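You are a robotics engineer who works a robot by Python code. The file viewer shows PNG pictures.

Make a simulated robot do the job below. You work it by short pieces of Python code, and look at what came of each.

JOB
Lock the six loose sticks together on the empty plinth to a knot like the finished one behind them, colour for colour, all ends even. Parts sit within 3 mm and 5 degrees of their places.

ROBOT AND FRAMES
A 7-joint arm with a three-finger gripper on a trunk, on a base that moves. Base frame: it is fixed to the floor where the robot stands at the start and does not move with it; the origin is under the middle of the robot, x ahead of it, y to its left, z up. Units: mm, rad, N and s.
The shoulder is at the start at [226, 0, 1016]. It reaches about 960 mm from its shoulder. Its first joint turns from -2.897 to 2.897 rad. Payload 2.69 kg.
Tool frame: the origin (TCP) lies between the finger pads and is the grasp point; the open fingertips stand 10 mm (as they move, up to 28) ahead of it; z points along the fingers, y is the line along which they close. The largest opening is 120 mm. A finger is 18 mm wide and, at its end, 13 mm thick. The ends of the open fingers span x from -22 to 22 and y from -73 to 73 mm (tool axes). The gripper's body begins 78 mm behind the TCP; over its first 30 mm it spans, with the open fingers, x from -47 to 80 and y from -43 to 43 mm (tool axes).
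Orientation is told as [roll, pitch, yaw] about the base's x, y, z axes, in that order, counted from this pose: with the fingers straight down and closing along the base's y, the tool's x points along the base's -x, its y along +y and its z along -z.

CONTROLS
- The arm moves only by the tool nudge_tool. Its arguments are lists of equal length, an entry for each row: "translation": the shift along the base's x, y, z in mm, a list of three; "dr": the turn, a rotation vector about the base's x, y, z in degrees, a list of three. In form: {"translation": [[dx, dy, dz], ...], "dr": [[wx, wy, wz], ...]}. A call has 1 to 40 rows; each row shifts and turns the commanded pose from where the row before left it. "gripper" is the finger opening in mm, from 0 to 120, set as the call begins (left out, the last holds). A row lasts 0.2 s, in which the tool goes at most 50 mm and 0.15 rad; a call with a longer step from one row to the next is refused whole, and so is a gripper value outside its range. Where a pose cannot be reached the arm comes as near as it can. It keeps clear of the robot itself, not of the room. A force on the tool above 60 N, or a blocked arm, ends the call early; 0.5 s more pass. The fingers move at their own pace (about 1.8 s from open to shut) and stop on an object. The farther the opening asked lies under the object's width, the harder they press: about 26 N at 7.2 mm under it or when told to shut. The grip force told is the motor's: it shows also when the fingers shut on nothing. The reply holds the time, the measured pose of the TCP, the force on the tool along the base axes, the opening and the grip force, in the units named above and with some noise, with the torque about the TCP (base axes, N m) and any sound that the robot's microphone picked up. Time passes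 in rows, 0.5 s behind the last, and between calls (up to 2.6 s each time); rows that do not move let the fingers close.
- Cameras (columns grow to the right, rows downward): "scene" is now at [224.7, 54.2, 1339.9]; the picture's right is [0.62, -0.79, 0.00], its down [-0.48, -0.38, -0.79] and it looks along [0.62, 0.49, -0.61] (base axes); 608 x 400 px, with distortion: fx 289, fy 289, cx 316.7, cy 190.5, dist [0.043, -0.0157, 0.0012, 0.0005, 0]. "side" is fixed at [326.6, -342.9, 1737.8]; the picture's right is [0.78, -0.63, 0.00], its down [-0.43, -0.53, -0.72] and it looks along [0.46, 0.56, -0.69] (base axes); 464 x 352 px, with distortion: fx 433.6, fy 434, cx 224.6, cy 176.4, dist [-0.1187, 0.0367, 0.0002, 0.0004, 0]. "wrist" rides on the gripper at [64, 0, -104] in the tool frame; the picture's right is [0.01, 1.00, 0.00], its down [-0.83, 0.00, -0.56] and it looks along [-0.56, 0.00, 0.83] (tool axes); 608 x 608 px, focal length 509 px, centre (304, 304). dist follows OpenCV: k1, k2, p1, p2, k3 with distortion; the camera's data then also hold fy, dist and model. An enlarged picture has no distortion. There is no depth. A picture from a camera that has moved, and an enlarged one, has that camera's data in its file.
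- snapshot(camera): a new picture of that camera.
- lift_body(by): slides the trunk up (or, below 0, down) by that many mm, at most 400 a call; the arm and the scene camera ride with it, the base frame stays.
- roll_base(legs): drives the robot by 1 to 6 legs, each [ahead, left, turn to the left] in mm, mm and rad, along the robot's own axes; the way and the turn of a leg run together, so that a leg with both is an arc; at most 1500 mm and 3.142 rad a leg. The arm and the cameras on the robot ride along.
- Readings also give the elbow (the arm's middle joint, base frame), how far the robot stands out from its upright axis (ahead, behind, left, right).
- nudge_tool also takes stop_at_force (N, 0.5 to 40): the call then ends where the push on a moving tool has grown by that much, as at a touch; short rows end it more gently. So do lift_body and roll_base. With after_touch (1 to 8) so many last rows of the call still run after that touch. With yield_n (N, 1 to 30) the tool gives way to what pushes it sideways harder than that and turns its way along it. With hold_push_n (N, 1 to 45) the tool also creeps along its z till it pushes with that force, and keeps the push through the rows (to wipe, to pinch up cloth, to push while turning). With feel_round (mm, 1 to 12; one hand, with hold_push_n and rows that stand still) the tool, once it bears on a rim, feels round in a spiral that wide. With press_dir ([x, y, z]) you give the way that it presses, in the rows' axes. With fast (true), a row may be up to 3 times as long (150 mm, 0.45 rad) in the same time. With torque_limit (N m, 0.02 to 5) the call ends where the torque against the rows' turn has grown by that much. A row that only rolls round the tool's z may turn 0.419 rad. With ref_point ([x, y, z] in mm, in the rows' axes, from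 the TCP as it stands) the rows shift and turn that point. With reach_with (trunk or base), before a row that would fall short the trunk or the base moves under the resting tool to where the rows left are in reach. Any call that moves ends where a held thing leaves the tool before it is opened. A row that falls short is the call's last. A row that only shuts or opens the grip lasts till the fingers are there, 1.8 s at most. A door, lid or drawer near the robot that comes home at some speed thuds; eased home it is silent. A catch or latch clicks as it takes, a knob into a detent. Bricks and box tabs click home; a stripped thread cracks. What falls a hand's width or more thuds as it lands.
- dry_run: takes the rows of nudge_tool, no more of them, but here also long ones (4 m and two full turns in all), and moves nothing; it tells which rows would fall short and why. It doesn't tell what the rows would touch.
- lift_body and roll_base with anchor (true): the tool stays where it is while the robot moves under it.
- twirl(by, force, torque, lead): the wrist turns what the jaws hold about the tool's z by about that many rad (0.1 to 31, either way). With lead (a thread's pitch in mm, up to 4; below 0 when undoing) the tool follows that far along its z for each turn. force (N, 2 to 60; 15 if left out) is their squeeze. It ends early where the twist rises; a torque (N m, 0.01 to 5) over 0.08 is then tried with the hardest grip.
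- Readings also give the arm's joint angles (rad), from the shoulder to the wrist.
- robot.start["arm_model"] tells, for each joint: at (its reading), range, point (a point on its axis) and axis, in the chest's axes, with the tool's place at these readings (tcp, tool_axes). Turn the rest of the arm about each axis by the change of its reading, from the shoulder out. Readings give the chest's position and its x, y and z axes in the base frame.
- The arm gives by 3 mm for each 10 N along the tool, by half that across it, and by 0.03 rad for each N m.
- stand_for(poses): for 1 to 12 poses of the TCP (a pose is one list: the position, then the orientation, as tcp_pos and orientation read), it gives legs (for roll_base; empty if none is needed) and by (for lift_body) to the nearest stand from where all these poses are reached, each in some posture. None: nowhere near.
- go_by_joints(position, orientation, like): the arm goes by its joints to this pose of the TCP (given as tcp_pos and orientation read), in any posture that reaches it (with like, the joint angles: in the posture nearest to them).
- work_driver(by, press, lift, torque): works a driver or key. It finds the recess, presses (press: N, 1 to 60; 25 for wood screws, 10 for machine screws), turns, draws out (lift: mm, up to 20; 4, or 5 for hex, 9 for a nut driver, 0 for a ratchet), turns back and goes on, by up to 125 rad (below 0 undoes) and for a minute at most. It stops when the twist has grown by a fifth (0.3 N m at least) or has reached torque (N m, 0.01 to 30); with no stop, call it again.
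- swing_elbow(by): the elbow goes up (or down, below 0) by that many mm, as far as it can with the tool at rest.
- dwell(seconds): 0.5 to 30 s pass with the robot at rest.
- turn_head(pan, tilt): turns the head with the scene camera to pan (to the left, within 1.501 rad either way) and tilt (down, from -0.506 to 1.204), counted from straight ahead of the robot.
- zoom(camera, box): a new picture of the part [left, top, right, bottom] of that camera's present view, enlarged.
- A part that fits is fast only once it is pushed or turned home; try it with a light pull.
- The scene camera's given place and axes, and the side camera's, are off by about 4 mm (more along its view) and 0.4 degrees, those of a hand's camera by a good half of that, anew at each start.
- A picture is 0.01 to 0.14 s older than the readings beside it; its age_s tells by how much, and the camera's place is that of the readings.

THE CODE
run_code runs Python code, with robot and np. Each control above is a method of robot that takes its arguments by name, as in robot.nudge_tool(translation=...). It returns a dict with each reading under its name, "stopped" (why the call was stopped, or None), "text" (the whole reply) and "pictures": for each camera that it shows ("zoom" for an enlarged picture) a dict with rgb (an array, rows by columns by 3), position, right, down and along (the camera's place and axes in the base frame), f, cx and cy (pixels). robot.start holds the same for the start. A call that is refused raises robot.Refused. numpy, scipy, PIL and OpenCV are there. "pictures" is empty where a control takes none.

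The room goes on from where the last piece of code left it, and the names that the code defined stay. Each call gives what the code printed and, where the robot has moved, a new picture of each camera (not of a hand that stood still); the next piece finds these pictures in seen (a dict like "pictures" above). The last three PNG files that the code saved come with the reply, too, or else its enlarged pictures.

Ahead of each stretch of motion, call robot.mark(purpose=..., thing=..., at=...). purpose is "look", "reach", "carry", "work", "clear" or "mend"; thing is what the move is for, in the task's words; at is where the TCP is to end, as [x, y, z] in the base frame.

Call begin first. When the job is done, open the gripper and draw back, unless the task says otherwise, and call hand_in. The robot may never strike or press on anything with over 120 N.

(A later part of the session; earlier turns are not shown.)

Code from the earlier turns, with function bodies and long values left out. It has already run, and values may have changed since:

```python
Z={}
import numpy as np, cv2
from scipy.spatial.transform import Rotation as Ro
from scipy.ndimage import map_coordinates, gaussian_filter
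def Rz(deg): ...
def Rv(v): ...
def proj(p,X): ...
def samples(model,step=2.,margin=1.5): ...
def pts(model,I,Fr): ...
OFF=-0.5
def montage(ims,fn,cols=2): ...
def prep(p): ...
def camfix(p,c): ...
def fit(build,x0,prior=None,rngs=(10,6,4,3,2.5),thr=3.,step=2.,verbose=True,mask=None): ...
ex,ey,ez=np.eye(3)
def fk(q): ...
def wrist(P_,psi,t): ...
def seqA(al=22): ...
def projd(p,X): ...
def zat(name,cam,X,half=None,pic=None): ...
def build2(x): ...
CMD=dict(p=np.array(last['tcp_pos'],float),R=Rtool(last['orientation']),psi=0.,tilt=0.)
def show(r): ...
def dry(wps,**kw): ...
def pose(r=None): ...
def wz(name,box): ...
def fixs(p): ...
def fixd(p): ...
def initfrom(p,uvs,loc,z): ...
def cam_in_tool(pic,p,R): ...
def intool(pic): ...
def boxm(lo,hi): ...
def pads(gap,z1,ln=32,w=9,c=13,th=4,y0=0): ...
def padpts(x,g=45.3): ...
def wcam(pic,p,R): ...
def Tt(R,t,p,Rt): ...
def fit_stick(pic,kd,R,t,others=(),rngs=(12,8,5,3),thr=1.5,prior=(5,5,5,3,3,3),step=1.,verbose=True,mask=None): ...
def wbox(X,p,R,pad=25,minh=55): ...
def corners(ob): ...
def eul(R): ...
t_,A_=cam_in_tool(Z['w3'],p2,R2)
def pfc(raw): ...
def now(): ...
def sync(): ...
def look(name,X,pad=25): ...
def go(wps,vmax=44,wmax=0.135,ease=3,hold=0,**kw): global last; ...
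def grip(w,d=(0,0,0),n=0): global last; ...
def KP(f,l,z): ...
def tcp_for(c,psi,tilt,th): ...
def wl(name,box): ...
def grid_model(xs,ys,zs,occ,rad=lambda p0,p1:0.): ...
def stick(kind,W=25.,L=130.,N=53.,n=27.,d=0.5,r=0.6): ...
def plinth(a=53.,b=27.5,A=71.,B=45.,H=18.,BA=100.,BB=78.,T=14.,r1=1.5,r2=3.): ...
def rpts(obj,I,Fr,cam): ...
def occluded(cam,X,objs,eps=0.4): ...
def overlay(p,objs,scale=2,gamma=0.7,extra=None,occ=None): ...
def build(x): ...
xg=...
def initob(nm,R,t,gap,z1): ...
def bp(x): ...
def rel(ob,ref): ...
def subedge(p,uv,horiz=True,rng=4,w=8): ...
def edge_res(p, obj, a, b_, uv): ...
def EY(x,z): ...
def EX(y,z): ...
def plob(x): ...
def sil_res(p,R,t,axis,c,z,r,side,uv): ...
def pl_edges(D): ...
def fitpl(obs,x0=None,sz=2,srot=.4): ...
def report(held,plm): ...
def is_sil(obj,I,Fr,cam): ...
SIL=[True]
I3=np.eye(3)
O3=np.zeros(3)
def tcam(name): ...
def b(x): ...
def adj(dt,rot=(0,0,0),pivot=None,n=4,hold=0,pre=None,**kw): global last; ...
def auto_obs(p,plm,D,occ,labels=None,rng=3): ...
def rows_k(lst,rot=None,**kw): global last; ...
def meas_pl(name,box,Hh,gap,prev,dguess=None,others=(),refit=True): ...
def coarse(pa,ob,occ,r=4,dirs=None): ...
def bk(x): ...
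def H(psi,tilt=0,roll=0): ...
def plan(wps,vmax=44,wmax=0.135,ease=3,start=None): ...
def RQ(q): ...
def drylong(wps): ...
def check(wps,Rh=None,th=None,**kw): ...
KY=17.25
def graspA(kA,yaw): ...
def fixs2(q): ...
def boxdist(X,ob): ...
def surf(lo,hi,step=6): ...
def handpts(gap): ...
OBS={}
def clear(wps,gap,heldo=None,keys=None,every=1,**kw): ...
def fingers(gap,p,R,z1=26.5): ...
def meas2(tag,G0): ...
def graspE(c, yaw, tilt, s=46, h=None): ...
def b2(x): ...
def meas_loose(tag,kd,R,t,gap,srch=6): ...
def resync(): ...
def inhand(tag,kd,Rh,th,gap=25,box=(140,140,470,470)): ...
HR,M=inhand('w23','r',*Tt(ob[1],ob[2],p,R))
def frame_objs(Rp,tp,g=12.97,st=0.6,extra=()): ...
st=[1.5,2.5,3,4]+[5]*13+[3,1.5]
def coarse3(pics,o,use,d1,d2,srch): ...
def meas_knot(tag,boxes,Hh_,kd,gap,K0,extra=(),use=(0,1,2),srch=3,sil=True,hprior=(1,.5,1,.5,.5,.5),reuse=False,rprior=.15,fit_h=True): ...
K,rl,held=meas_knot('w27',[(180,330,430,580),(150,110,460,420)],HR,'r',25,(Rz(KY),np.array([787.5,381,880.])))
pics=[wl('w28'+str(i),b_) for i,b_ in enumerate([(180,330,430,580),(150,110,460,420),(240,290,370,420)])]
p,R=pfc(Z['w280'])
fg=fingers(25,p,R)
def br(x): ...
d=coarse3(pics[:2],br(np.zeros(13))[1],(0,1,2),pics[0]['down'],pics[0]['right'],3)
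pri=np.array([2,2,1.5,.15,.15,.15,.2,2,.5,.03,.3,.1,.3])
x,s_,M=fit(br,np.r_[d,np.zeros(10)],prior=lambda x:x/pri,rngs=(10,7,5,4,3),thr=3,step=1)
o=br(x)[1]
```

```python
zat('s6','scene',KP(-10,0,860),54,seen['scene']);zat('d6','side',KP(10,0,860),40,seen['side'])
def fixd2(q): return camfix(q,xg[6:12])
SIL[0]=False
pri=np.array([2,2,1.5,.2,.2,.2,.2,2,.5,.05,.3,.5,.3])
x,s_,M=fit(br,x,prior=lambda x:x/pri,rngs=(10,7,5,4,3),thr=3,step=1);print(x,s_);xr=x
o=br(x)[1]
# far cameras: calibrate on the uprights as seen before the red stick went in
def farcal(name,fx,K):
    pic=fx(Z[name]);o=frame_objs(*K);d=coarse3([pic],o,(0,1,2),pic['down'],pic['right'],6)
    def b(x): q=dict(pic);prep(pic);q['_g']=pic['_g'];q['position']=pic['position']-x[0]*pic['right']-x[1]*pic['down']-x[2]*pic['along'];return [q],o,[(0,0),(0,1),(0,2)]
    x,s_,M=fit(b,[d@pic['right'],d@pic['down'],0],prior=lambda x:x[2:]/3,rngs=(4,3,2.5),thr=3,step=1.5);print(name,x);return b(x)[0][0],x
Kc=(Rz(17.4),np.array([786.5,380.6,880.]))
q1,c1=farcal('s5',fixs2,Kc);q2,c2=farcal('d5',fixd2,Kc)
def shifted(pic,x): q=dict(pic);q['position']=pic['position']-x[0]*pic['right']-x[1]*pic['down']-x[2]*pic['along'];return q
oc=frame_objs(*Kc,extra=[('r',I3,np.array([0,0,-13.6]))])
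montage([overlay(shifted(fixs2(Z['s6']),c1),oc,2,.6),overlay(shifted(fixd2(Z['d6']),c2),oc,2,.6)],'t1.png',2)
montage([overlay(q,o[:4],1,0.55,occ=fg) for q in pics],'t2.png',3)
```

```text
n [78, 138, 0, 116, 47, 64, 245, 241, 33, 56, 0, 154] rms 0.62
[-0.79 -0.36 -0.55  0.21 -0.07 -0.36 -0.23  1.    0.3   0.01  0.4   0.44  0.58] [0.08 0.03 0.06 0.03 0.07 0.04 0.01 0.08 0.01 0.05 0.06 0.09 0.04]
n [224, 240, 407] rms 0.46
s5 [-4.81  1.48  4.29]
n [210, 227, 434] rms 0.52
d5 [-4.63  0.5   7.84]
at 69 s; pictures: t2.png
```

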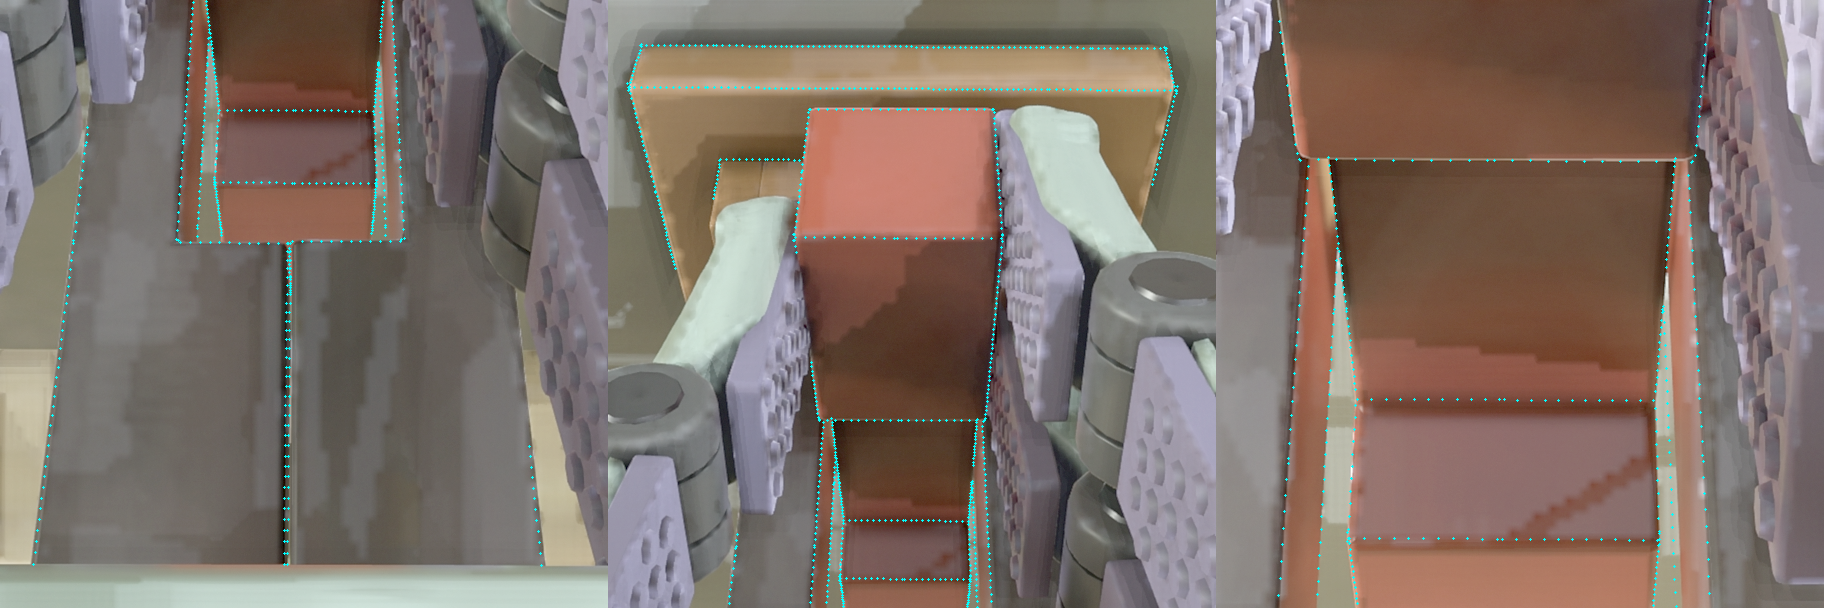

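View /workdir/runs/start0/t1.png

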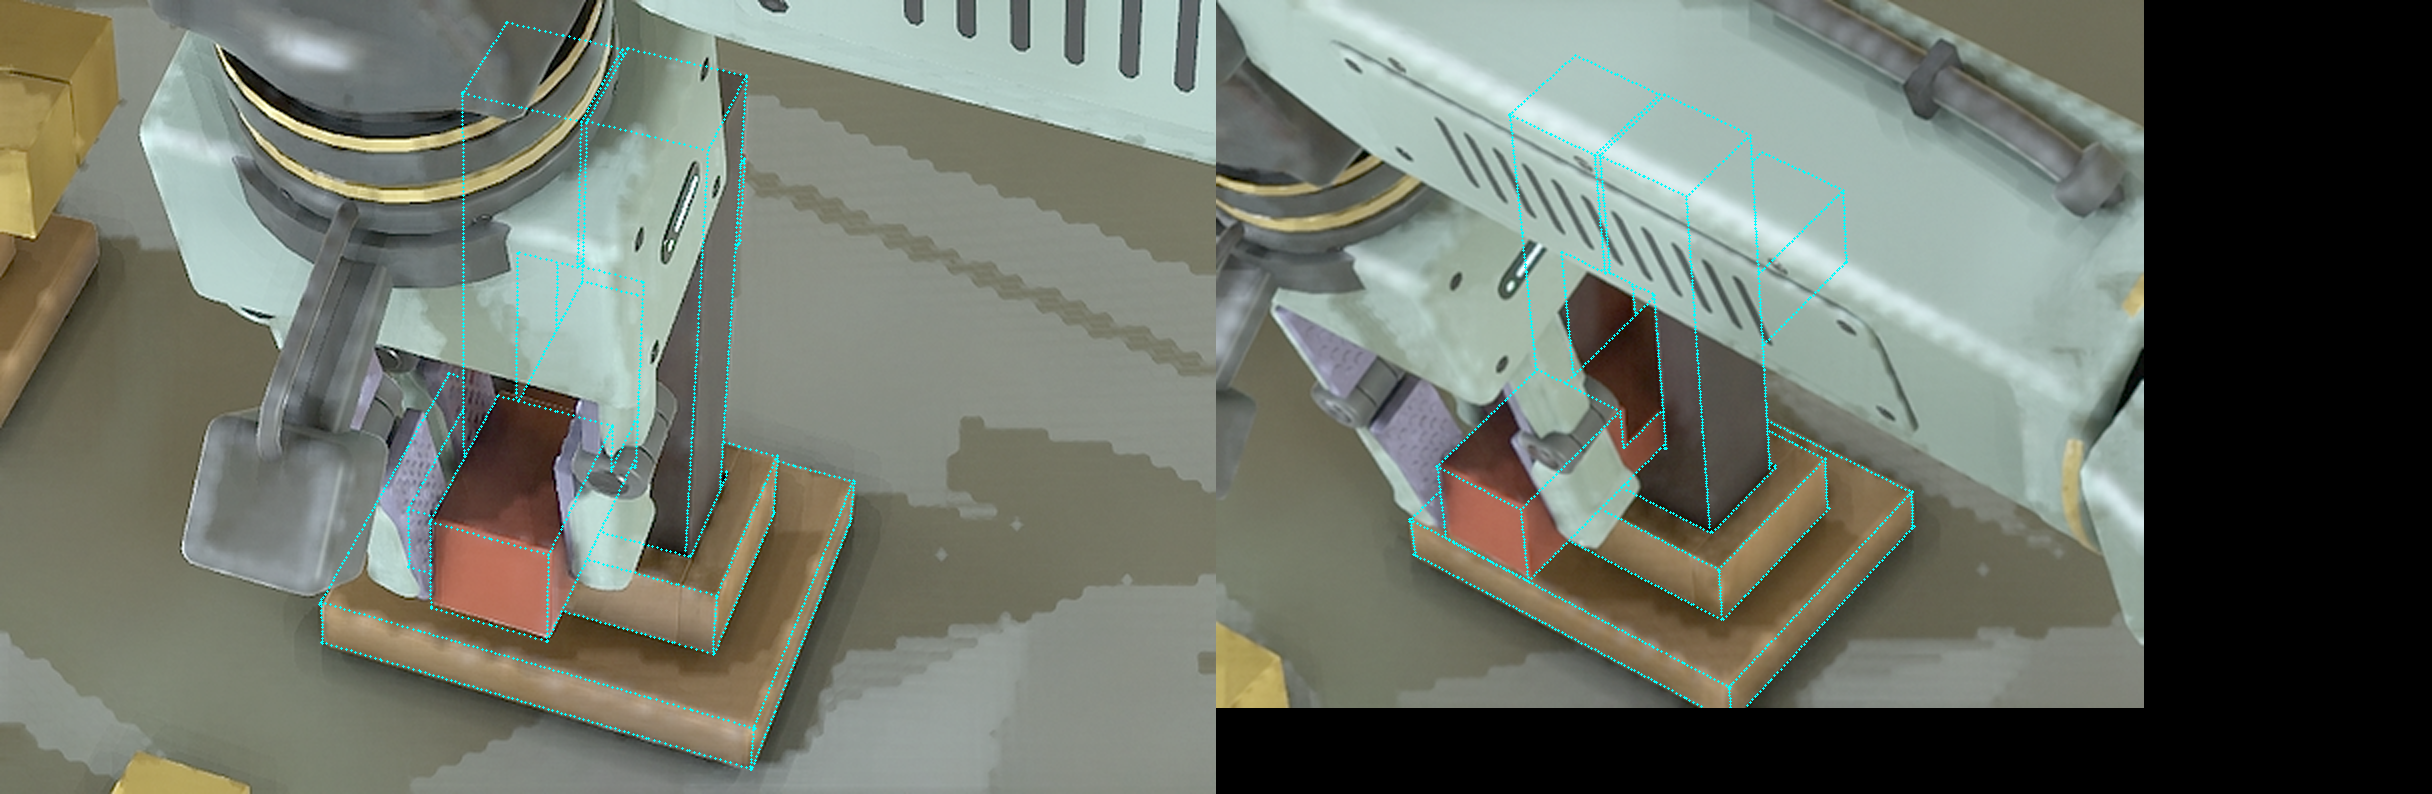

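```python
from matplotlib.path import Path as MP
polys=[MP(np.array([(425,510),(495,390),(575,405),(560,470),(565,600),(600,600),(660,560),(665,380),(735,150),(760,150),(760,440),(880,470),(770,790),(310,660),(330,610),(425,610)])/2),
       MP((np.array([(1435,462),(1500,405),(1545,500),(1590,560),(1645,490),(1612,420),(1585,350),(1600,285),(1775,360),(1930,490),(1740,710),(1400,560),(1440,535)])-[1216,0])/2)]
A_,B_=shifted(fixs2(Z['s6']),c1),shifted(fixd2(Z['d6']),c2);prep(A_);prep(B_)
SIL[0]=False
for pp_ in (0.02,0.4):
    def bf(x):
        return [shifted(A_,np.r_[x[0:2],0]),shifted(B_,np.r_[x[2:4],0])],frame_objs(*Kc,extra=[('r',Rv([0,x[6],x[7]]),np.array([x[4],x[5],-13.6]))]),[(i,j) for i in (0,1) for j in (1,2,3)]
    x,s_,M=fit(bf,np.zeros(8),prior=lambda x:x/np.array([1,1,1,1,2,.4,pp_,.2]),rngs=(4,3,2.5),thr=3,step=.7,mask=lambda i,j,u,X:polys[i].contains_points(u));print(x,s_)
```

```text
Traceback (most recent call last):
  File "code75", line 2, in <module>
    from matplotlib.path import Path as MP
ModuleNotFoundError: No module named 'matplotlib'
at 69 s; pictures: none, as the robot has not moved
```

```python
polys=[np.array([(425,510),(495,390),(575,405),(560,470),(565,600),(600,600),(660,560),(665,380),(735,150),(760,150),(760,440),(880,470),(770,790),(310,660),(330,610),(425,610)])/2,
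       (np.array([(1435,462),(1500,405),(1545,500),(1590,560),(1645,490),(1612,420),(1585,350),(1600,285),(1775,360),(1930,490),(1740,710),(1400,560),(1440,535)])-[1216,0])/2]
inpoly=lambda P_,u:np.array([cv2.pointPolygonTest(P_.astype(np.float32),(float(a),float(b)),False)>0 for a,b in u],bool)
A_,B_=shifted(fixs2(Z['s6']),c1),shifted(fixd2(Z['d6']),c2);prep(A_);prep(B_)
SIL[0]=False
for pp_ in (0.02,0.4):
    def bf(x):
        return [shifted(A_,np.r_[x[0:2],0]),shifted(B_,np.r_[x[2:4],0])],frame_objs(*Kc,extra=[('r',Rv([0,x[6],x[7]]),np.array([x[4],x[5],-13.6]))]),[(i,j) for i in (0,1) for j in (1,2,3)]
    x,s_,M=fit(bf,np.zeros(8),prior=lambda x:x/np.array([1,1,1,1,2,.4,pp_,.2]),rngs=(4,3,2.5),thr=3,step=.7,mask=lambda i,j,u,X:inpoly(polys[i],u));print(x,s_)
```

```text
n [221, 633, 214, 142, 558, 232] rms 0.54
[ 0.17  0.04  0.01 -0.24  1.1   0.33  0.    0.35] [0.03 0.04 0.03 0.04 0.07 0.06 0.02 0.05]
n [221, 633, 214, 142, 562, 231] rms 0.54
[ 0.16  0.05  0.03 -0.24  0.89  0.27  0.29  0.38] [0.03 0.04 0.03 0.04 0.13 0.07 0.14 0.06]
at 69 s; pictures: none, as the robot has not moved
```

```python
r=rows_k([(-0.6,-0.1,0.3),(-0.6,-0.1,0),(0,0,-0.3),(0,0,0)])
def red_meas(tag):
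    global pics,fg
    pics=[wl(tag+str(i),b_) for i,b_ in enumerate([(180,330,430,580),(150,110,460,420),(240,290,370,420)])];p,R=pfc(Z[tag+'0']);fg=fingers(25,p,R)
    SIL[0]=True;d=coarse3(pics[:2],br(np.zeros(13))[1],(0,1,2),pics[0]['down'],pics[0]['right'],3)
    pri=np.array([2,2,1.5,.15,.15,.15,.2,2,.5,.03,.3,.1,.3])
    x,s_,M=fit(br,np.r_[d,np.zeros(10)],prior=lambda x:x/pri,rngs=(10,7,5,4,3),thr=3,step=1);print('wrist',x)
    zat(tag+'s','scene',KP(-10,0,860),54);zat(tag+'d','side',KP(10,0,860),40)
    A_,B_=shifted(fixs2(Z[tag+'s']),c1),shifted(fixd2(Z[tag+'d']),c2);prep(A_);prep(B_);SIL[0]=False
    def bf(x): return [shifted(A_,np.r_[x[0:2],0]),shifted(B_,np.r_[x[2:4],0])],frame_objs(*Kc,extra=[('r',Rv([0,x[6],x[7]]),np.array([x[4],x[5],-13.6]))]),[(i,j) for i in (0,1) for j in (1,2,3)]
    x,s_,M=fit(bf,np.zeros(8),prior=lambda x:x/np.array([1,1,1,1,2,.4,.1,.2]),rngs=(4,3,2.5),thr=3,step=.7,mask=lambda i,j,u,X:inpoly(polys[i],u));print('far',x)
    montage([overlay(bf(x)[0][0],bf(x)[1],1,.6)],'t1.png',1)
red_meas('w29')
```

```text
t 69.8 stopped None tcp [734.7 364.3 887.5] off cmd [-0.11 -0.45 -0.7 ] [0. 0. 0.] F [0.7, 0.0, 0.8] M [0.0, -0.05, 0.03] gap 25.6 25.6 q [0.26, 1.815, -1.449, 2.068, 1.529, -1.546, 1.529] elbow [724.0, -16.1, 1106.4] chest [275.6, 40.1, 1015.0]
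["joints allow a turn about the tool's z of: [1.396, -4.538]"]
n [74, 129, 0, 109, 28, 35, 167, 218, 28, 25, 0, 145] rms 0.5
wrist [-0.53 -2.39 -0.02  0.18  0.15  0.21 -0.01  0.56 -0.15  0.01  0.41  0.1   0.11]
n [217, 633, 223, 149, 562, 230] rms 0.54
far [ 0.24 -0.    0.04 -0.29  0.19 -0.02  0.05  0.29]
at 70 s; pictures: scene, wrist, side, t1.png
```

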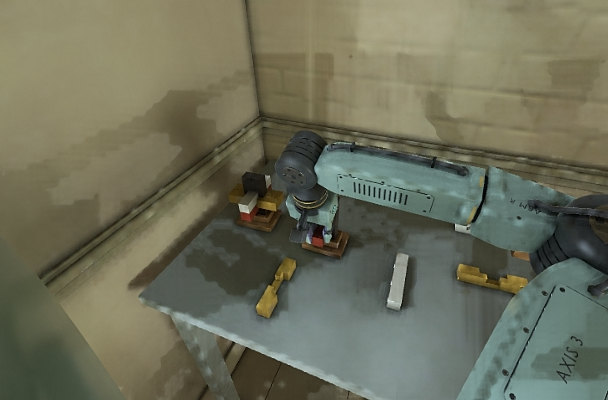

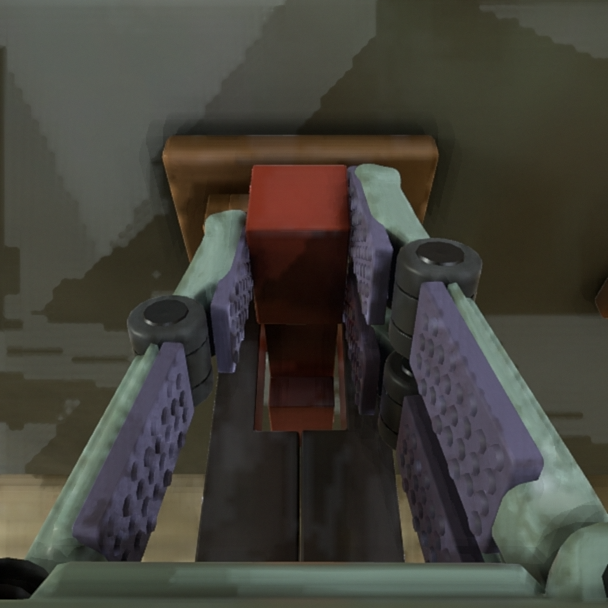

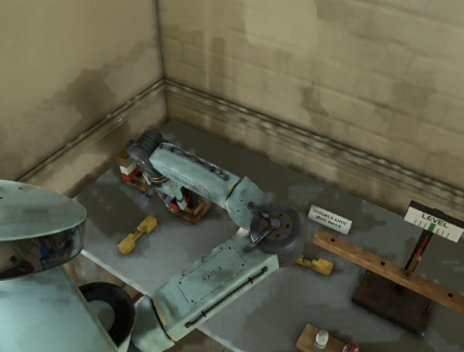

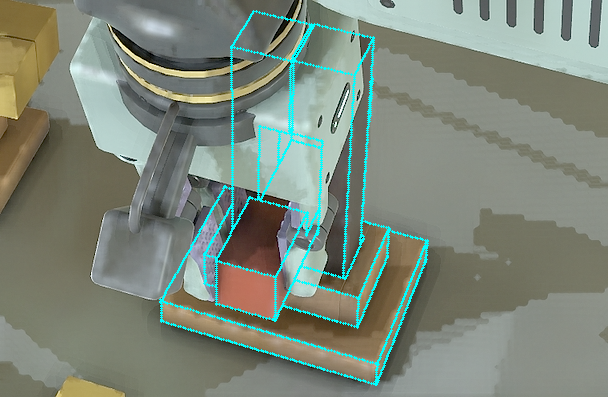

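```python
c0=np.array([786.,380.3,0]);ZC=880.;KY=17.35;Fv=Rz(KY)@ex;Lv=Rz(KY)@ey
RED=('r',I3,np.array([0.2,0,-13.6]))
OBS['knot']=frame_objs(Rz(KY),KP(0,0,ZC),extra=[RED]);OBS['beam']=[(boxm([-18,-500,-28],[18,0,0]),Rz(17.8),np.array([912.,29.,929.]))]
OBS['sign']=[(boxm([-20,-62,0],[20,62,42]),Rz(18.5),np.array([1068.,90.,798.]))]
yB=np.array([912.5,33.,813.]);gY=graspE(yB,-68.44,18,51);preY=gY-52*H(-68.44,18)[:,2];print(gY,preY)
resync();CMD.update(psi=KY,tilt=18,roll=0)
w7=[(CMD['p']-42*H(KY,18)[:,2]-8*Fv,KY-2,18),(KP(-70,-110,945),-22,18),(preY+[-14,14,16],-62,18),(preY,-68.44,18)]
clear(w7,46,None,['knot','white','beam','model','table'],ease=3)
yf=KP(13,-51,ZC-12.7+9)-26.5*H(107.35,18)[:,2]
drylong(w7+[(gY,-68.44,18),(gY+[-10,60,45],-60,18),(KP(60,-150,930),20,18),(yf+25*Fv-30*Lv+[0,0,25],107.35,18),(yf,107.35,18),(yf+[0,0,80],107.35,18),((570,367,850),17.5,0),(KP(-13,-47,915),107.35,0),((745,175,836),17.7,18),(KP(-140,0,915),17.35,18)])
```

```text
[890.75  88.05 834.55] [884.84 102.99 884.01]
keys ['knot', 'white', 'beam', 'model', 'table']
[728. 362. 901.  17.  18.   0.] hand [10, 141, 332, 103, 69]
[715. 358. 927.  16.  18.   0.] hand [23, 152, 335, 109, 94]
[719. 337. 937.   8.  18.   0.] hand [28, 140, 317, 133, 105]
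[726. 317. 941.   0.  18.   0.] hand [25, 127, 298, 157, 109]
[734. 296. 943.  -7.  18.   0.] hand [27, 115, 277, 176, 111]
[742. 275. 945. -15.  18.   0.] hand [45, 105, 256, 193, 112]
[753. 253. 945. -23.  18.   0.] hand [59, 96, 235, 213, 112]
[769. 227. 942. -30.  18.   0.] hand [73, 89, 208, 238, 110]
[793. 199. 936. -38.  18.   0.] hand [99, 80, 175, 249, 103]
[819. 170. 926. -45.  18.   0.] hand [100, 68, 141, 262, 94]
[845. 143. 915. -53.  18.   0.] hand [112, 62, 109, 281, 82]
[868. 120. 902. -61.  18.   0.] hand [132, 75, 78, 302, 70]
[880. 108. 891. -66.  18.   0.] hand [143, 86, 64, 313, 58]
[885. 103. 884. -68.  18.   0.] hand [147, 92, 59, 318, 52]
14 every row is in reach
[1, 2, 3, 4, 5, 6, 8, 10, 11, 12, 14, 16, 18, 19] every row is in reach
at 70 s; pictures: scene, wrist, side
```

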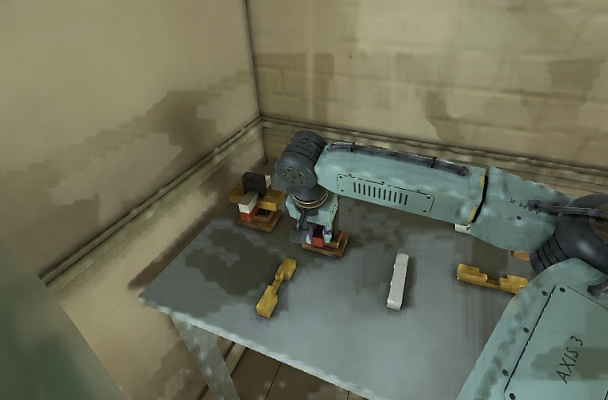

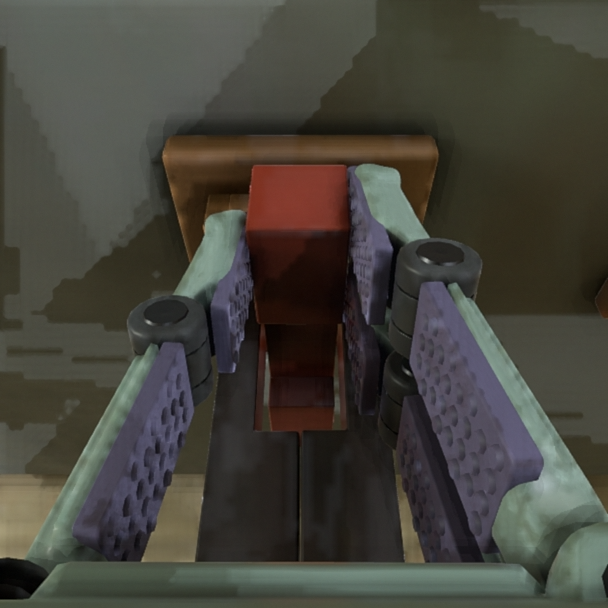

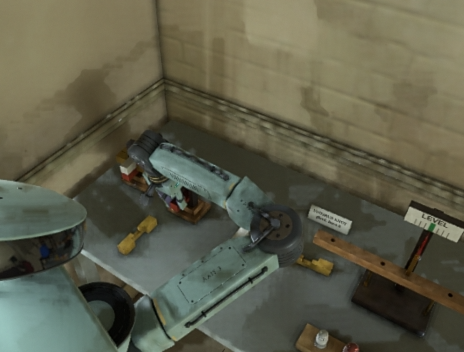

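```python
robot.mark(purpose='clear',thing='red stick',at=w7[0][0].round(1).tolist())
r=grip(50)
w7=[(CMD['p']-48*H(KY,18)[:,2]-10*Fv,KY-1,18),(KP(-76,-110,950),-22,18),(preY+[-14,14,16],-62,18),(preY,-68.44,18)]
robot.mark(purpose='reach',thing='first yellow stick',at=gY.round(1).tolist())
r=go(w7,vmax=34,ease=4,hold=1)
```

```text
t 70.8 stopped None tcp [734.7 364.3 887.6] off cmd [-0.35  0.88 -0.75] [ 0.05 -0.04  0.03] F [-0.1, 0.3, -0.5] M [-0.03, 0.01, -0.02] gap 49.7 0.0 q [0.26, 1.815, -1.449, 2.068, 1.529, -1.546, 1.529] elbow [724.0, -16.1, 1106.4] chest [275.6, 40.1, 1015.0]
['mean force: [0.33, 0.0, -0.07]', "joints allow a turn about the tool's z of: [1.396, -4.538]"]
t 74.7 stopped None tcp [884.8 104.6 883.3] off cmd [-0.04  1.61 -0.71] [ 0.04  0.54 -0.13] F [-0.1, 0.0, 0.3] M [-0.01, -0.03, -0.02] gap 49.7 0.1 q [0.644, 1.848, -1.566, 1.775, 1.623, -1.74, 2.307] elbow [673.1, -137.9, 1117.8] chest [276.8, 40.6, 1016.9]
["joints allow a turn about the tool's z of: [0.698, -5.236]"]
  off internal [-0.04  1.61 -0.71] rows 17
at 75 s; pictures: scene, wrist, side
```

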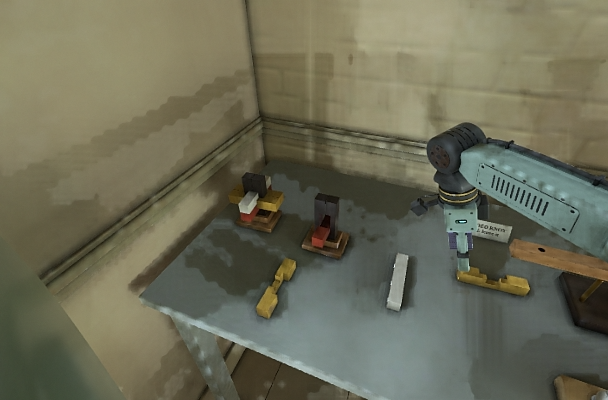

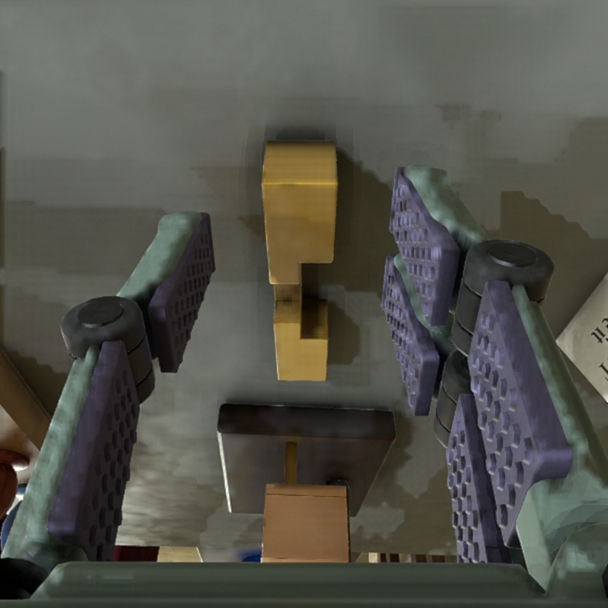

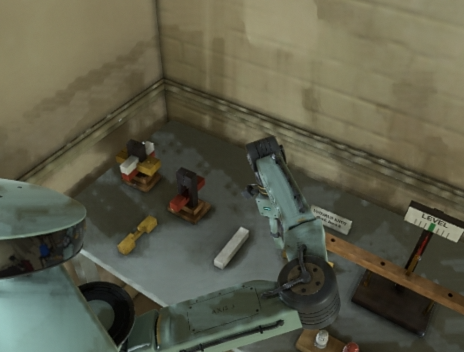

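```python
ob,p,R=meas_loose('w30','y',Rz(-68.44),yB,50)
def far_knot(tag,parts,free,pri,masks=None,cams='sd',show_=True,sil=False):
    """parts: list of (kind,R,t) in the knot frame; free: indices whose 6 pose values are fitted"""
    P_=[]
    if 's' in cams: zat(tag+'s','scene',KP(0,0,868),54);P_.append(shifted(fixs2(Z[tag+'s']),c1))
    if 'd' in cams: zat(tag+'d','side',KP(0,0,868),40);P_.append(shifted(fixd2(Z[tag+'d']),c2))
    for q in P_: prep(q)
    n=len(P_);SIL[0]=sil
    def bf(x):
        ex_=list(parts)
        for k,j in enumerate(free):
            y=x[2*n+4+6*k:2*n+10+6*k];ex_[j]=(parts[j][0],Rv(y[3:])@parts[j][1],parts[j][2]+y[:3])
        o=frame_objs(*Kc,extra=ex_)
        for j in (0,1): o[j]=(o[j][0],o[j][1],o[j][2]+Kc[0]@np.r_[x[2*n+2*j:2*n+2*j+2],0])
        return [shifted(q,np.r_[x[2*i:2*i+2],0]) for i,q in enumerate(P_)],o,[(i,j) for i in range(n) for j in range(len(o))]
    pr=np.r_[np.ones(2*n)*1.5,np.ones(4)*.3,np.concatenate([np.array(q,float) for q in pri]) if free else []]
    x0=np.zeros(len(pr));o=bf(x0)[1]
    for i,q in enumerate(P_):
        d=coarse3([q],o,(0,1,2),q['down'],q['right'],2);x0[2*i:2*i+2]=[d@q['right'],d@q['down']]
    x,s_,M=fit(bf,x0,prior=lambda x:x/pr,rngs=(6,4,3,2.5),thr=3,step=1,mask=(lambda i,j,u,X:masks[i](u)) if masks else None,verbose=False)
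    print('cam',x[:2*n],'blacks',x[2*n:2*n+4])
    for k,j in enumerate(free):
        y=x[2*n+4+6*k:2*n+10+6*k];print(parts[j][0],'centre',parts[j][2]+y[:3],'turn',y[3:],'sd',s_[2*n+4+6*k:2*n+10+6*k])
    pics,o,_=bf(x)
    if show_: montage([overlay(q,o,2,.6) for q in pics],'t2.png',2)
    return x
x=far_knot('k30',[RED],[0],[(2,.5,.03,.1,.05,.5)])
```

```text
coarse [-0.78 -3.39 -0.  ] n 441 pose [911.05  31.55 814.5 ] [  0.38  -0.07 -68.37] hand [883.41 104.22 883.37] tip in stick frame [-69.62   1.1   43.71]
cam [ 0.16 -0.05 -0.07 -0.12] blacks [-0.19 -0.06 -0.05 -0.14]
r centre [  0.3   -0.05 -13.61] turn [-0.02 -0.    0.31] sd [0.07 0.04 0.03 0.08 0.04 0.04]
at 75 s; pictures: t1.png
```

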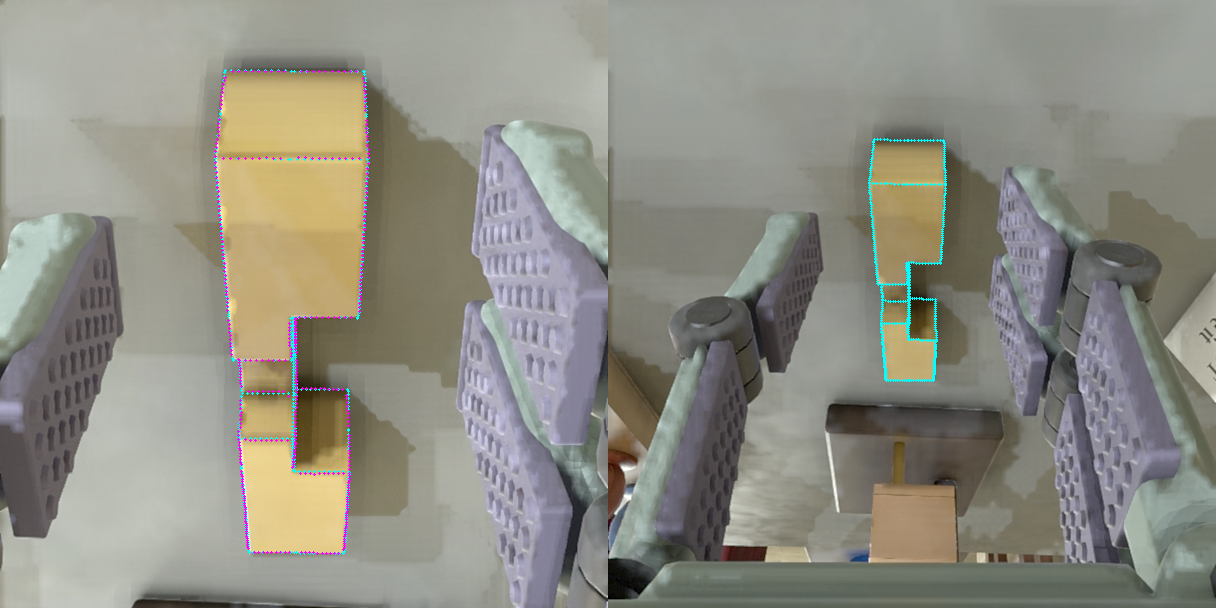

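```python
off=CMD['p']-p;gY=graspE(ob[2],-68.4,18,51);print(gY)
r=go([(gY+off,-68.4,18,0,np.array([0,-0.3,0.1]))],vmax=16,ease=2,gripper=46)
seen=dict(seen);seen['wrist']=robot.snapshot(camera='wrist')['pictures']['wrist']
ob,p,R=meas_loose('w31','y',ob[1],ob[2],46)
```

```text
[889.26  86.58 836.05]
t 76.2 stopped None tcp [890.4  85.7 837.2] off cmd [-0.3   0.35  0.51] [-0.06  0.16 -0.42] F [0.2, 0.4, 0.5] M [-0.02, -0.03, -0.01] gap 45.7 0.1 q [0.674, 1.801, -1.639, 1.801, 1.546, -1.669, 2.307] elbow [673.6, -148.9, 1093.3] chest [276.9, 41.9, 1014.7]
["joints allow a turn about the tool's z of: [0.698, -5.236]"]
  off internal [-0.3   0.35  0.51] rows 5
coarse [1.04 0.85 0.  ] n 412 pose [911.99  32.56 814.61] [  0.42  -0.17 -68.38] hand [890.35  87.73 837.47] tip in stick frame [-51.04   0.17  -2.18]
at 76 s; pictures: scene, wrist, side, t1.png
```

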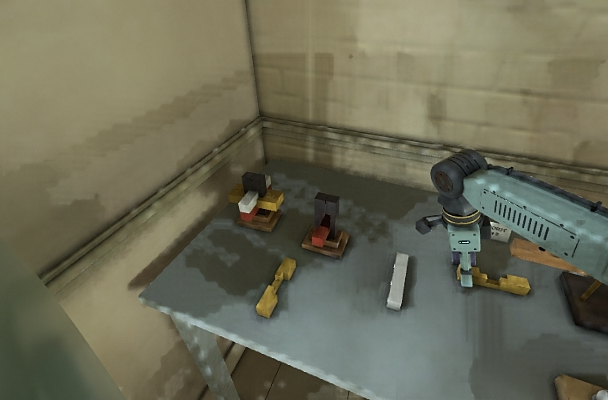

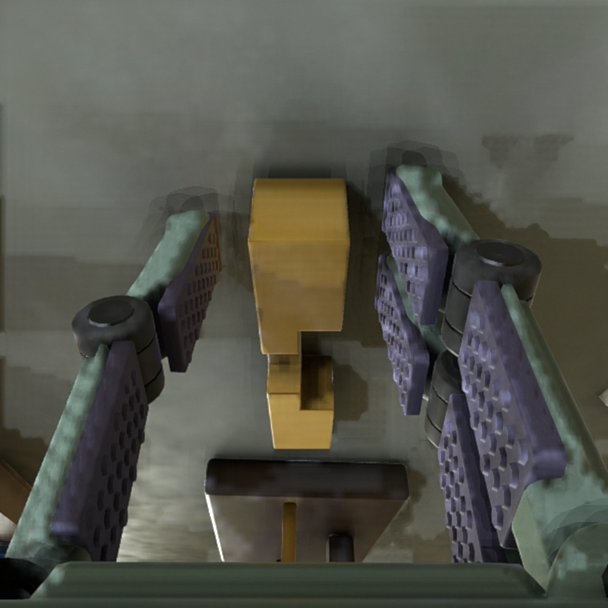

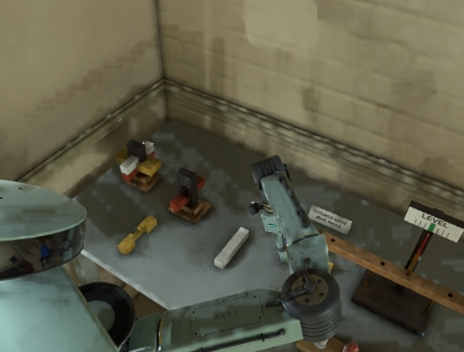

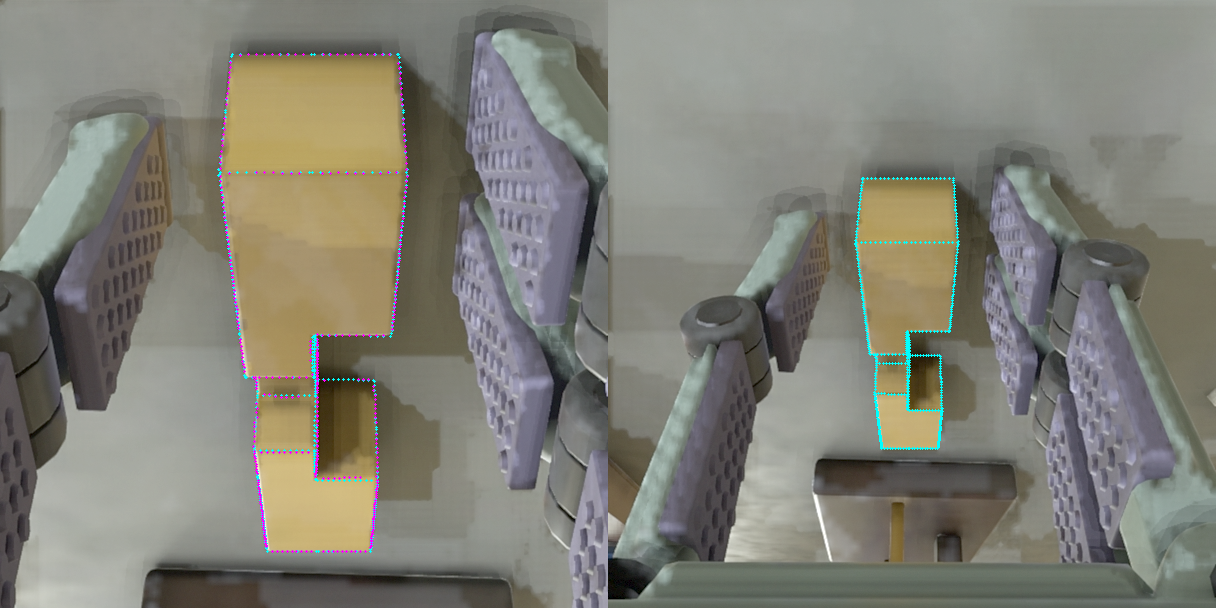

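```python
r=grip(14,(0,0,-1),3)
Rh,th=Tt(ob[1],ob[2],p,R);HY,M=inhand('w32','y',Rh,th+R.T@np.array([0,0,1.]))
PY=KY+90
pi_=KP(34,0,ZC+18)-H(PY,18)@HY[2];print(pi_)
w8=[(CMD['p']+[-8,24,32],-67,18),(KP(5,-228,880),-45,18),(KP(10,-185,925),20,18),(KP(42,-125,935),80,18),(pi_+10*Fv-20*Lv+[0,0,8],103,18),(pi_,PY,18)]
clear(w8,25,HY,['knot','white','beam','sign','table'],vmax=38,ease=4)
```

```text
t 77.1 stopped None tcp [891.1  85.5 833.7] off cmd [ 0.4   0.15 -1.99] [-0.16  0.12 -0.42] F [-0.1, 0.1, 0.3] M [-0.02, 0.02, -0.01] gap 25.7 25.5 q [0.674, 1.799, -1.641, 1.801, 1.545, -1.667, 2.309] elbow [672.3, -150.1, 1092.9] chest [277.0, 41.9, 1014.6]
['mean force: [0.14, 0.12, 0.29]', "joints allow a turn about the tool's z of: [0.698, -5.236]"]
in hand [-49.17   0.05  38.79] [-179.43  -18.17  179.81] change [ 0.36 -0.05 -0.41] [-0.09  0.22  0.17] n 403
[836.02 334.37 919.7 ]
keys ['knot', 'white', 'beam', 'sign', 'table']
[889.  90. 844. -68.  18.   0.] hand [154, 76, 47, 115, 11] held [250.1, 105.9, 66.2, 129.4, 9.0]
[886. 100. 859. -68.  18.   0.] hand [144, 85, 62, 119, 27] held [239.6, 95.3, 50.7, 128.3, 24.5]
[877. 123. 872. -64.  18.   0.] hand [123, 66, 83, 121, 39] held [216.0, 72.0, 38.2, 122.5, 37.1]
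[867. 144. 876. -57.  18.   0.] hand [103, 43, 106, 125, 43] held [192.0, 48.9, 34.7, 109.2, 40.9]
[861. 158. 878. -49.  18.   0.] hand [92, 30, 117, 131, 46] held [175.4, 34.1, 39.2, 95.8, 43.4]
[858. 168. 882. -41.  18.   0.] hand [92, 27, 124, 136, 50] held [165.2, 28.8, 52.2, 81.7, 47.5]
[856. 175. 888. -34.  18.   0.] hand [97, 30, 130, 142, 55] held [158.5, 29.9, 69.1, 69.3, 53.1]
[855. 181. 894. -26.  18.   0.] hand [103, 36, 132, 149, 61] held [154.0, 34.6, 87.6, 61.2, 59.2]
[853. 185. 900. -18.  18.   0.] hand [106, 42, 134, 156, 68] held [151.2, 40.8, 106.7, 62.3, 65.6]
[852. 189. 907. -11.  18.   0.] hand [112, 49, 136, 162, 74] held [149.6, 47.1, 124.7, 66.8, 72.0]
[852. 193. 913.  -3.  18.   0.] hand [119, 55, 138, 168, 80] held [148.7, 53.0, 140.9, 73.5, 77.9]
[851. 196. 918.   5.  18.   0.] hand [123, 60, 142, 171, 85] held [147.9, 58.3, 155.0, 86.1, 83.2]
[851. 201. 922.  12.  18.   0.] hand [126, 64, 146, 171, 90] held [146.5, 62.4, 166.4, 102.7, 87.4]
[851. 207. 925.  20.  18.   0.] hand [123, 67, 151, 172, 92] held [142.4, 65.3, 174.6, 121.9, 90.3]
[851. 213. 927.  28.  18.   0.] hand [115, 69, 156, 173, 94] held [135.1, 67.3, 180.1, 142.6, 92.3]
[853. 220. 929.  35.  18.   0.] hand [108, 71, 157, 174, 96] held [125.2, 69.3, 185.9, 162.3, 94.2]
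[855. 228. 931.  43.  18.   0.] hand [101, 73, 158, 177, 98] held [107.4, 71.4, 192.3, 177.8, 95.9]
[857. 236. 932.  51.  18.   0.] hand [94, 76, 157, 180, 100] held [89.4, 74.0, 199.5, 188.7, 97.4]
[860. 245. 933.  58.  18.   0.] hand [88, 78, 152, 183, 101] held [71.5, 77.4, 207.5, 194.6, 98.6]
[862. 254. 934.  66.  18.   0.] hand [80, 81, 149, 187, 102] held [54.3, 81.5, 216.6, 197.3, 99.6]
[863. 264. 935.  74.  18.   0.] hand [71, 85, 150, 193, 102] held [38.7, 86.2, 227.1, 201.5, 100.1]
[863. 275. 935.  81.  18.   0.] hand [62, 89, 154, 201, 102] held [26.4, 91.5, 238.9, 207.6, 100.3]
[862. 288. 934.  89.  18.   0.] hand [51, 94, 162, 212, 101] held [20.4, 96.9, 252.7, 216.4, 99.2]
[857. 302. 931.  97.  18.   0.] hand [38, 100, 175, 210, 99] held [17.6, 103.8, 269.6, 229.1, 96.6]
[852. 316. 928. 102.  18.   0.] hand [24, 106, 189, 210, 96] held [14.4, 111.4, 285.6, 242.2, 93.4]
[843. 328. 923. 106.  18.   0.] hand [10, 112, 201, 214, 91] held [9.3, 118.2, 300.1, 256.7, 88.3]
[836. 334. 920. 107.  18.   0.] hand [3, 116, 207, 217, 87] held [6.1, 122.0, 307.8, 265.0, 85.0]
27 every row is in reach
at 77 s; pictures: scene, wrist, side, 237_zoom.png
```

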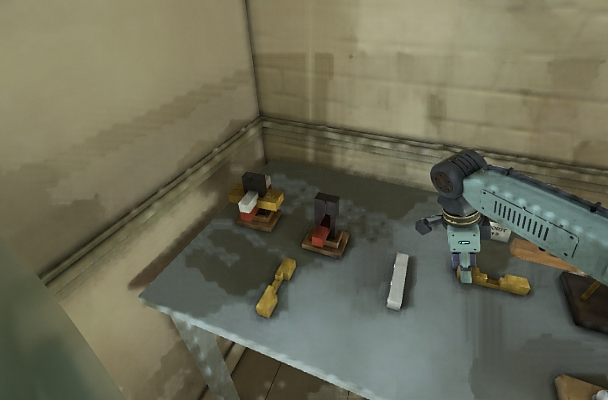

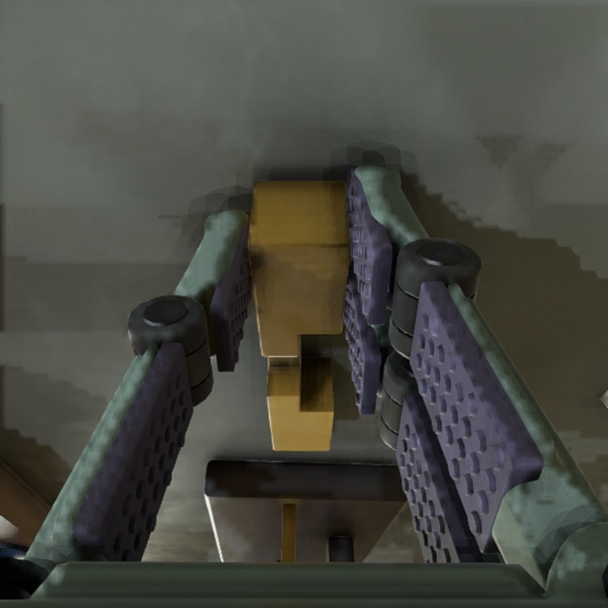

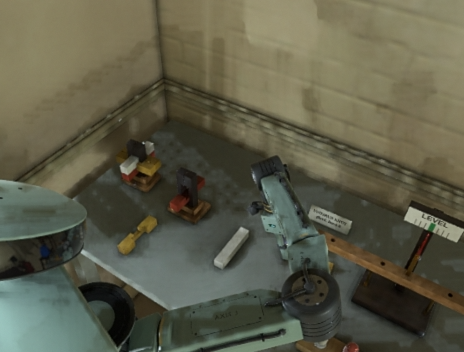

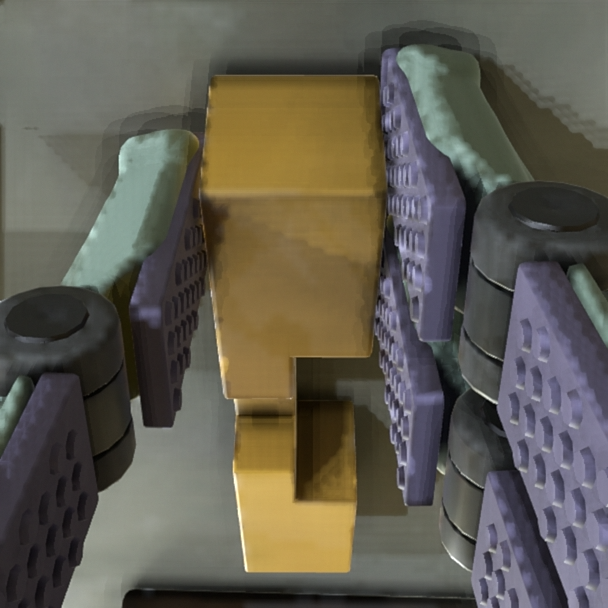

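```python
pi_=KP(40,-1.5,ZC+21)-H(PY,18)@HY[2]
w8=[(CMD['p']+[-8,24,32],-67,18),(KP(5,-225,882),-45,18),(KP(14,-185,925),20,18),(KP(55,-130,938),80,18),(pi_+12*Fv-22*Lv+[0,0,8],103,18),(pi_,PY,18)]
clear(w8,25,HY,['knot','white','beam','sign','table'],every=2,vmax=38,ease=4)
robot.mark(purpose='carry',thing='first yellow stick',at=(KP(13,0,ZC-1.2)-H(PY,18)@HY[2]).round(1).tolist())
r=go(w8,vmax=38,ease=4,hold=1)
```

```text
keys ['knot', 'white', 'beam', 'sign', 'table']
[889.  90. 844. -68.  18.   0.] hand [154, 76, 47, 115, 11] held [250.1, 105.9, 66.2, 129.4, 9.1]
[877. 123. 872. -65.  18.   0.] hand [123, 65, 83, 121, 40] held [215.8, 71.9, 37.7, 122.7, 37.7]
[860. 161. 880. -49.  18.   0.] hand [90, 29, 121, 133, 47] held [172.8, 32.8, 39.2, 96.2, 45.1]
[857. 178. 890. -34.  18.   0.] hand [95, 32, 132, 143, 57] held [156.8, 31.6, 71.0, 68.3, 55.2]
[856. 187. 902. -18.  18.   0.] hand [104, 44, 136, 156, 69] held [150.2, 42.2, 109.5, 61.7, 67.0]
[855. 194. 913.  -3.  18.   0.] hand [118, 55, 139, 167, 80] held [148.1, 53.4, 143.1, 72.2, 78.3]
[855. 202. 922.  12.  18.   0.] hand [125, 64, 147, 168, 89] held [146.2, 62.3, 167.2, 102.0, 87.2]
[856. 214. 927.  28.  18.   0.] hand [116, 70, 155, 169, 95] held [135.6, 68.0, 179.8, 142.3, 92.8]
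[862. 228. 932.  43.  18.   0.] hand [103, 75, 156, 172, 100] held [111.7, 73.8, 190.7, 174.3, 97.4]
[871. 245. 936.  59.  18.   0.] hand [93, 81, 148, 175, 103] held [80.6, 81.7, 204.6, 186.5, 101.1]
[877. 264. 938.  74.  18.   0.] hand [80, 89, 147, 184, 105] held [51.0, 90.8, 224.0, 191.9, 103.1]
[874. 287. 937.  89.  18.   0.] hand [60, 96, 159, 204, 104] held [25.7, 100.3, 249.8, 208.0, 102.1]
[861. 317. 931. 103.  18.   0.] hand [30, 107, 188, 206, 98] held [17.2, 113.3, 284.0, 237.5, 96.2]
[842. 335. 923. 107.  18.   0.] hand [5, 117, 207, 215, 90] held [9.0, 123.1, 306.2, 261.7, 88.0]
27 every row is in reach
t 83.0 stopped None tcp [842.6 336.5 922.5] off cmd [ 0.41  1.77 -0.2 ] [-0.14 -0.16 -0.53] F [0.5, -0.1, -1.0] M [-0.05, 0.02, 0.02] gap 25.7 25.6 q [0.354, 1.618, -1.285, 1.602, 1.801, -1.595, -0.576] elbow [722.4, -54.2, 1040.2] chest [277.5, 41.0, 1016.9]
["joints allow a turn about the tool's z of: [3.84, -2.443]"]
  off internal [ 0.41  1.77 -0.2 ] rows 27
at 83 s; pictures: scene, wrist, side
```

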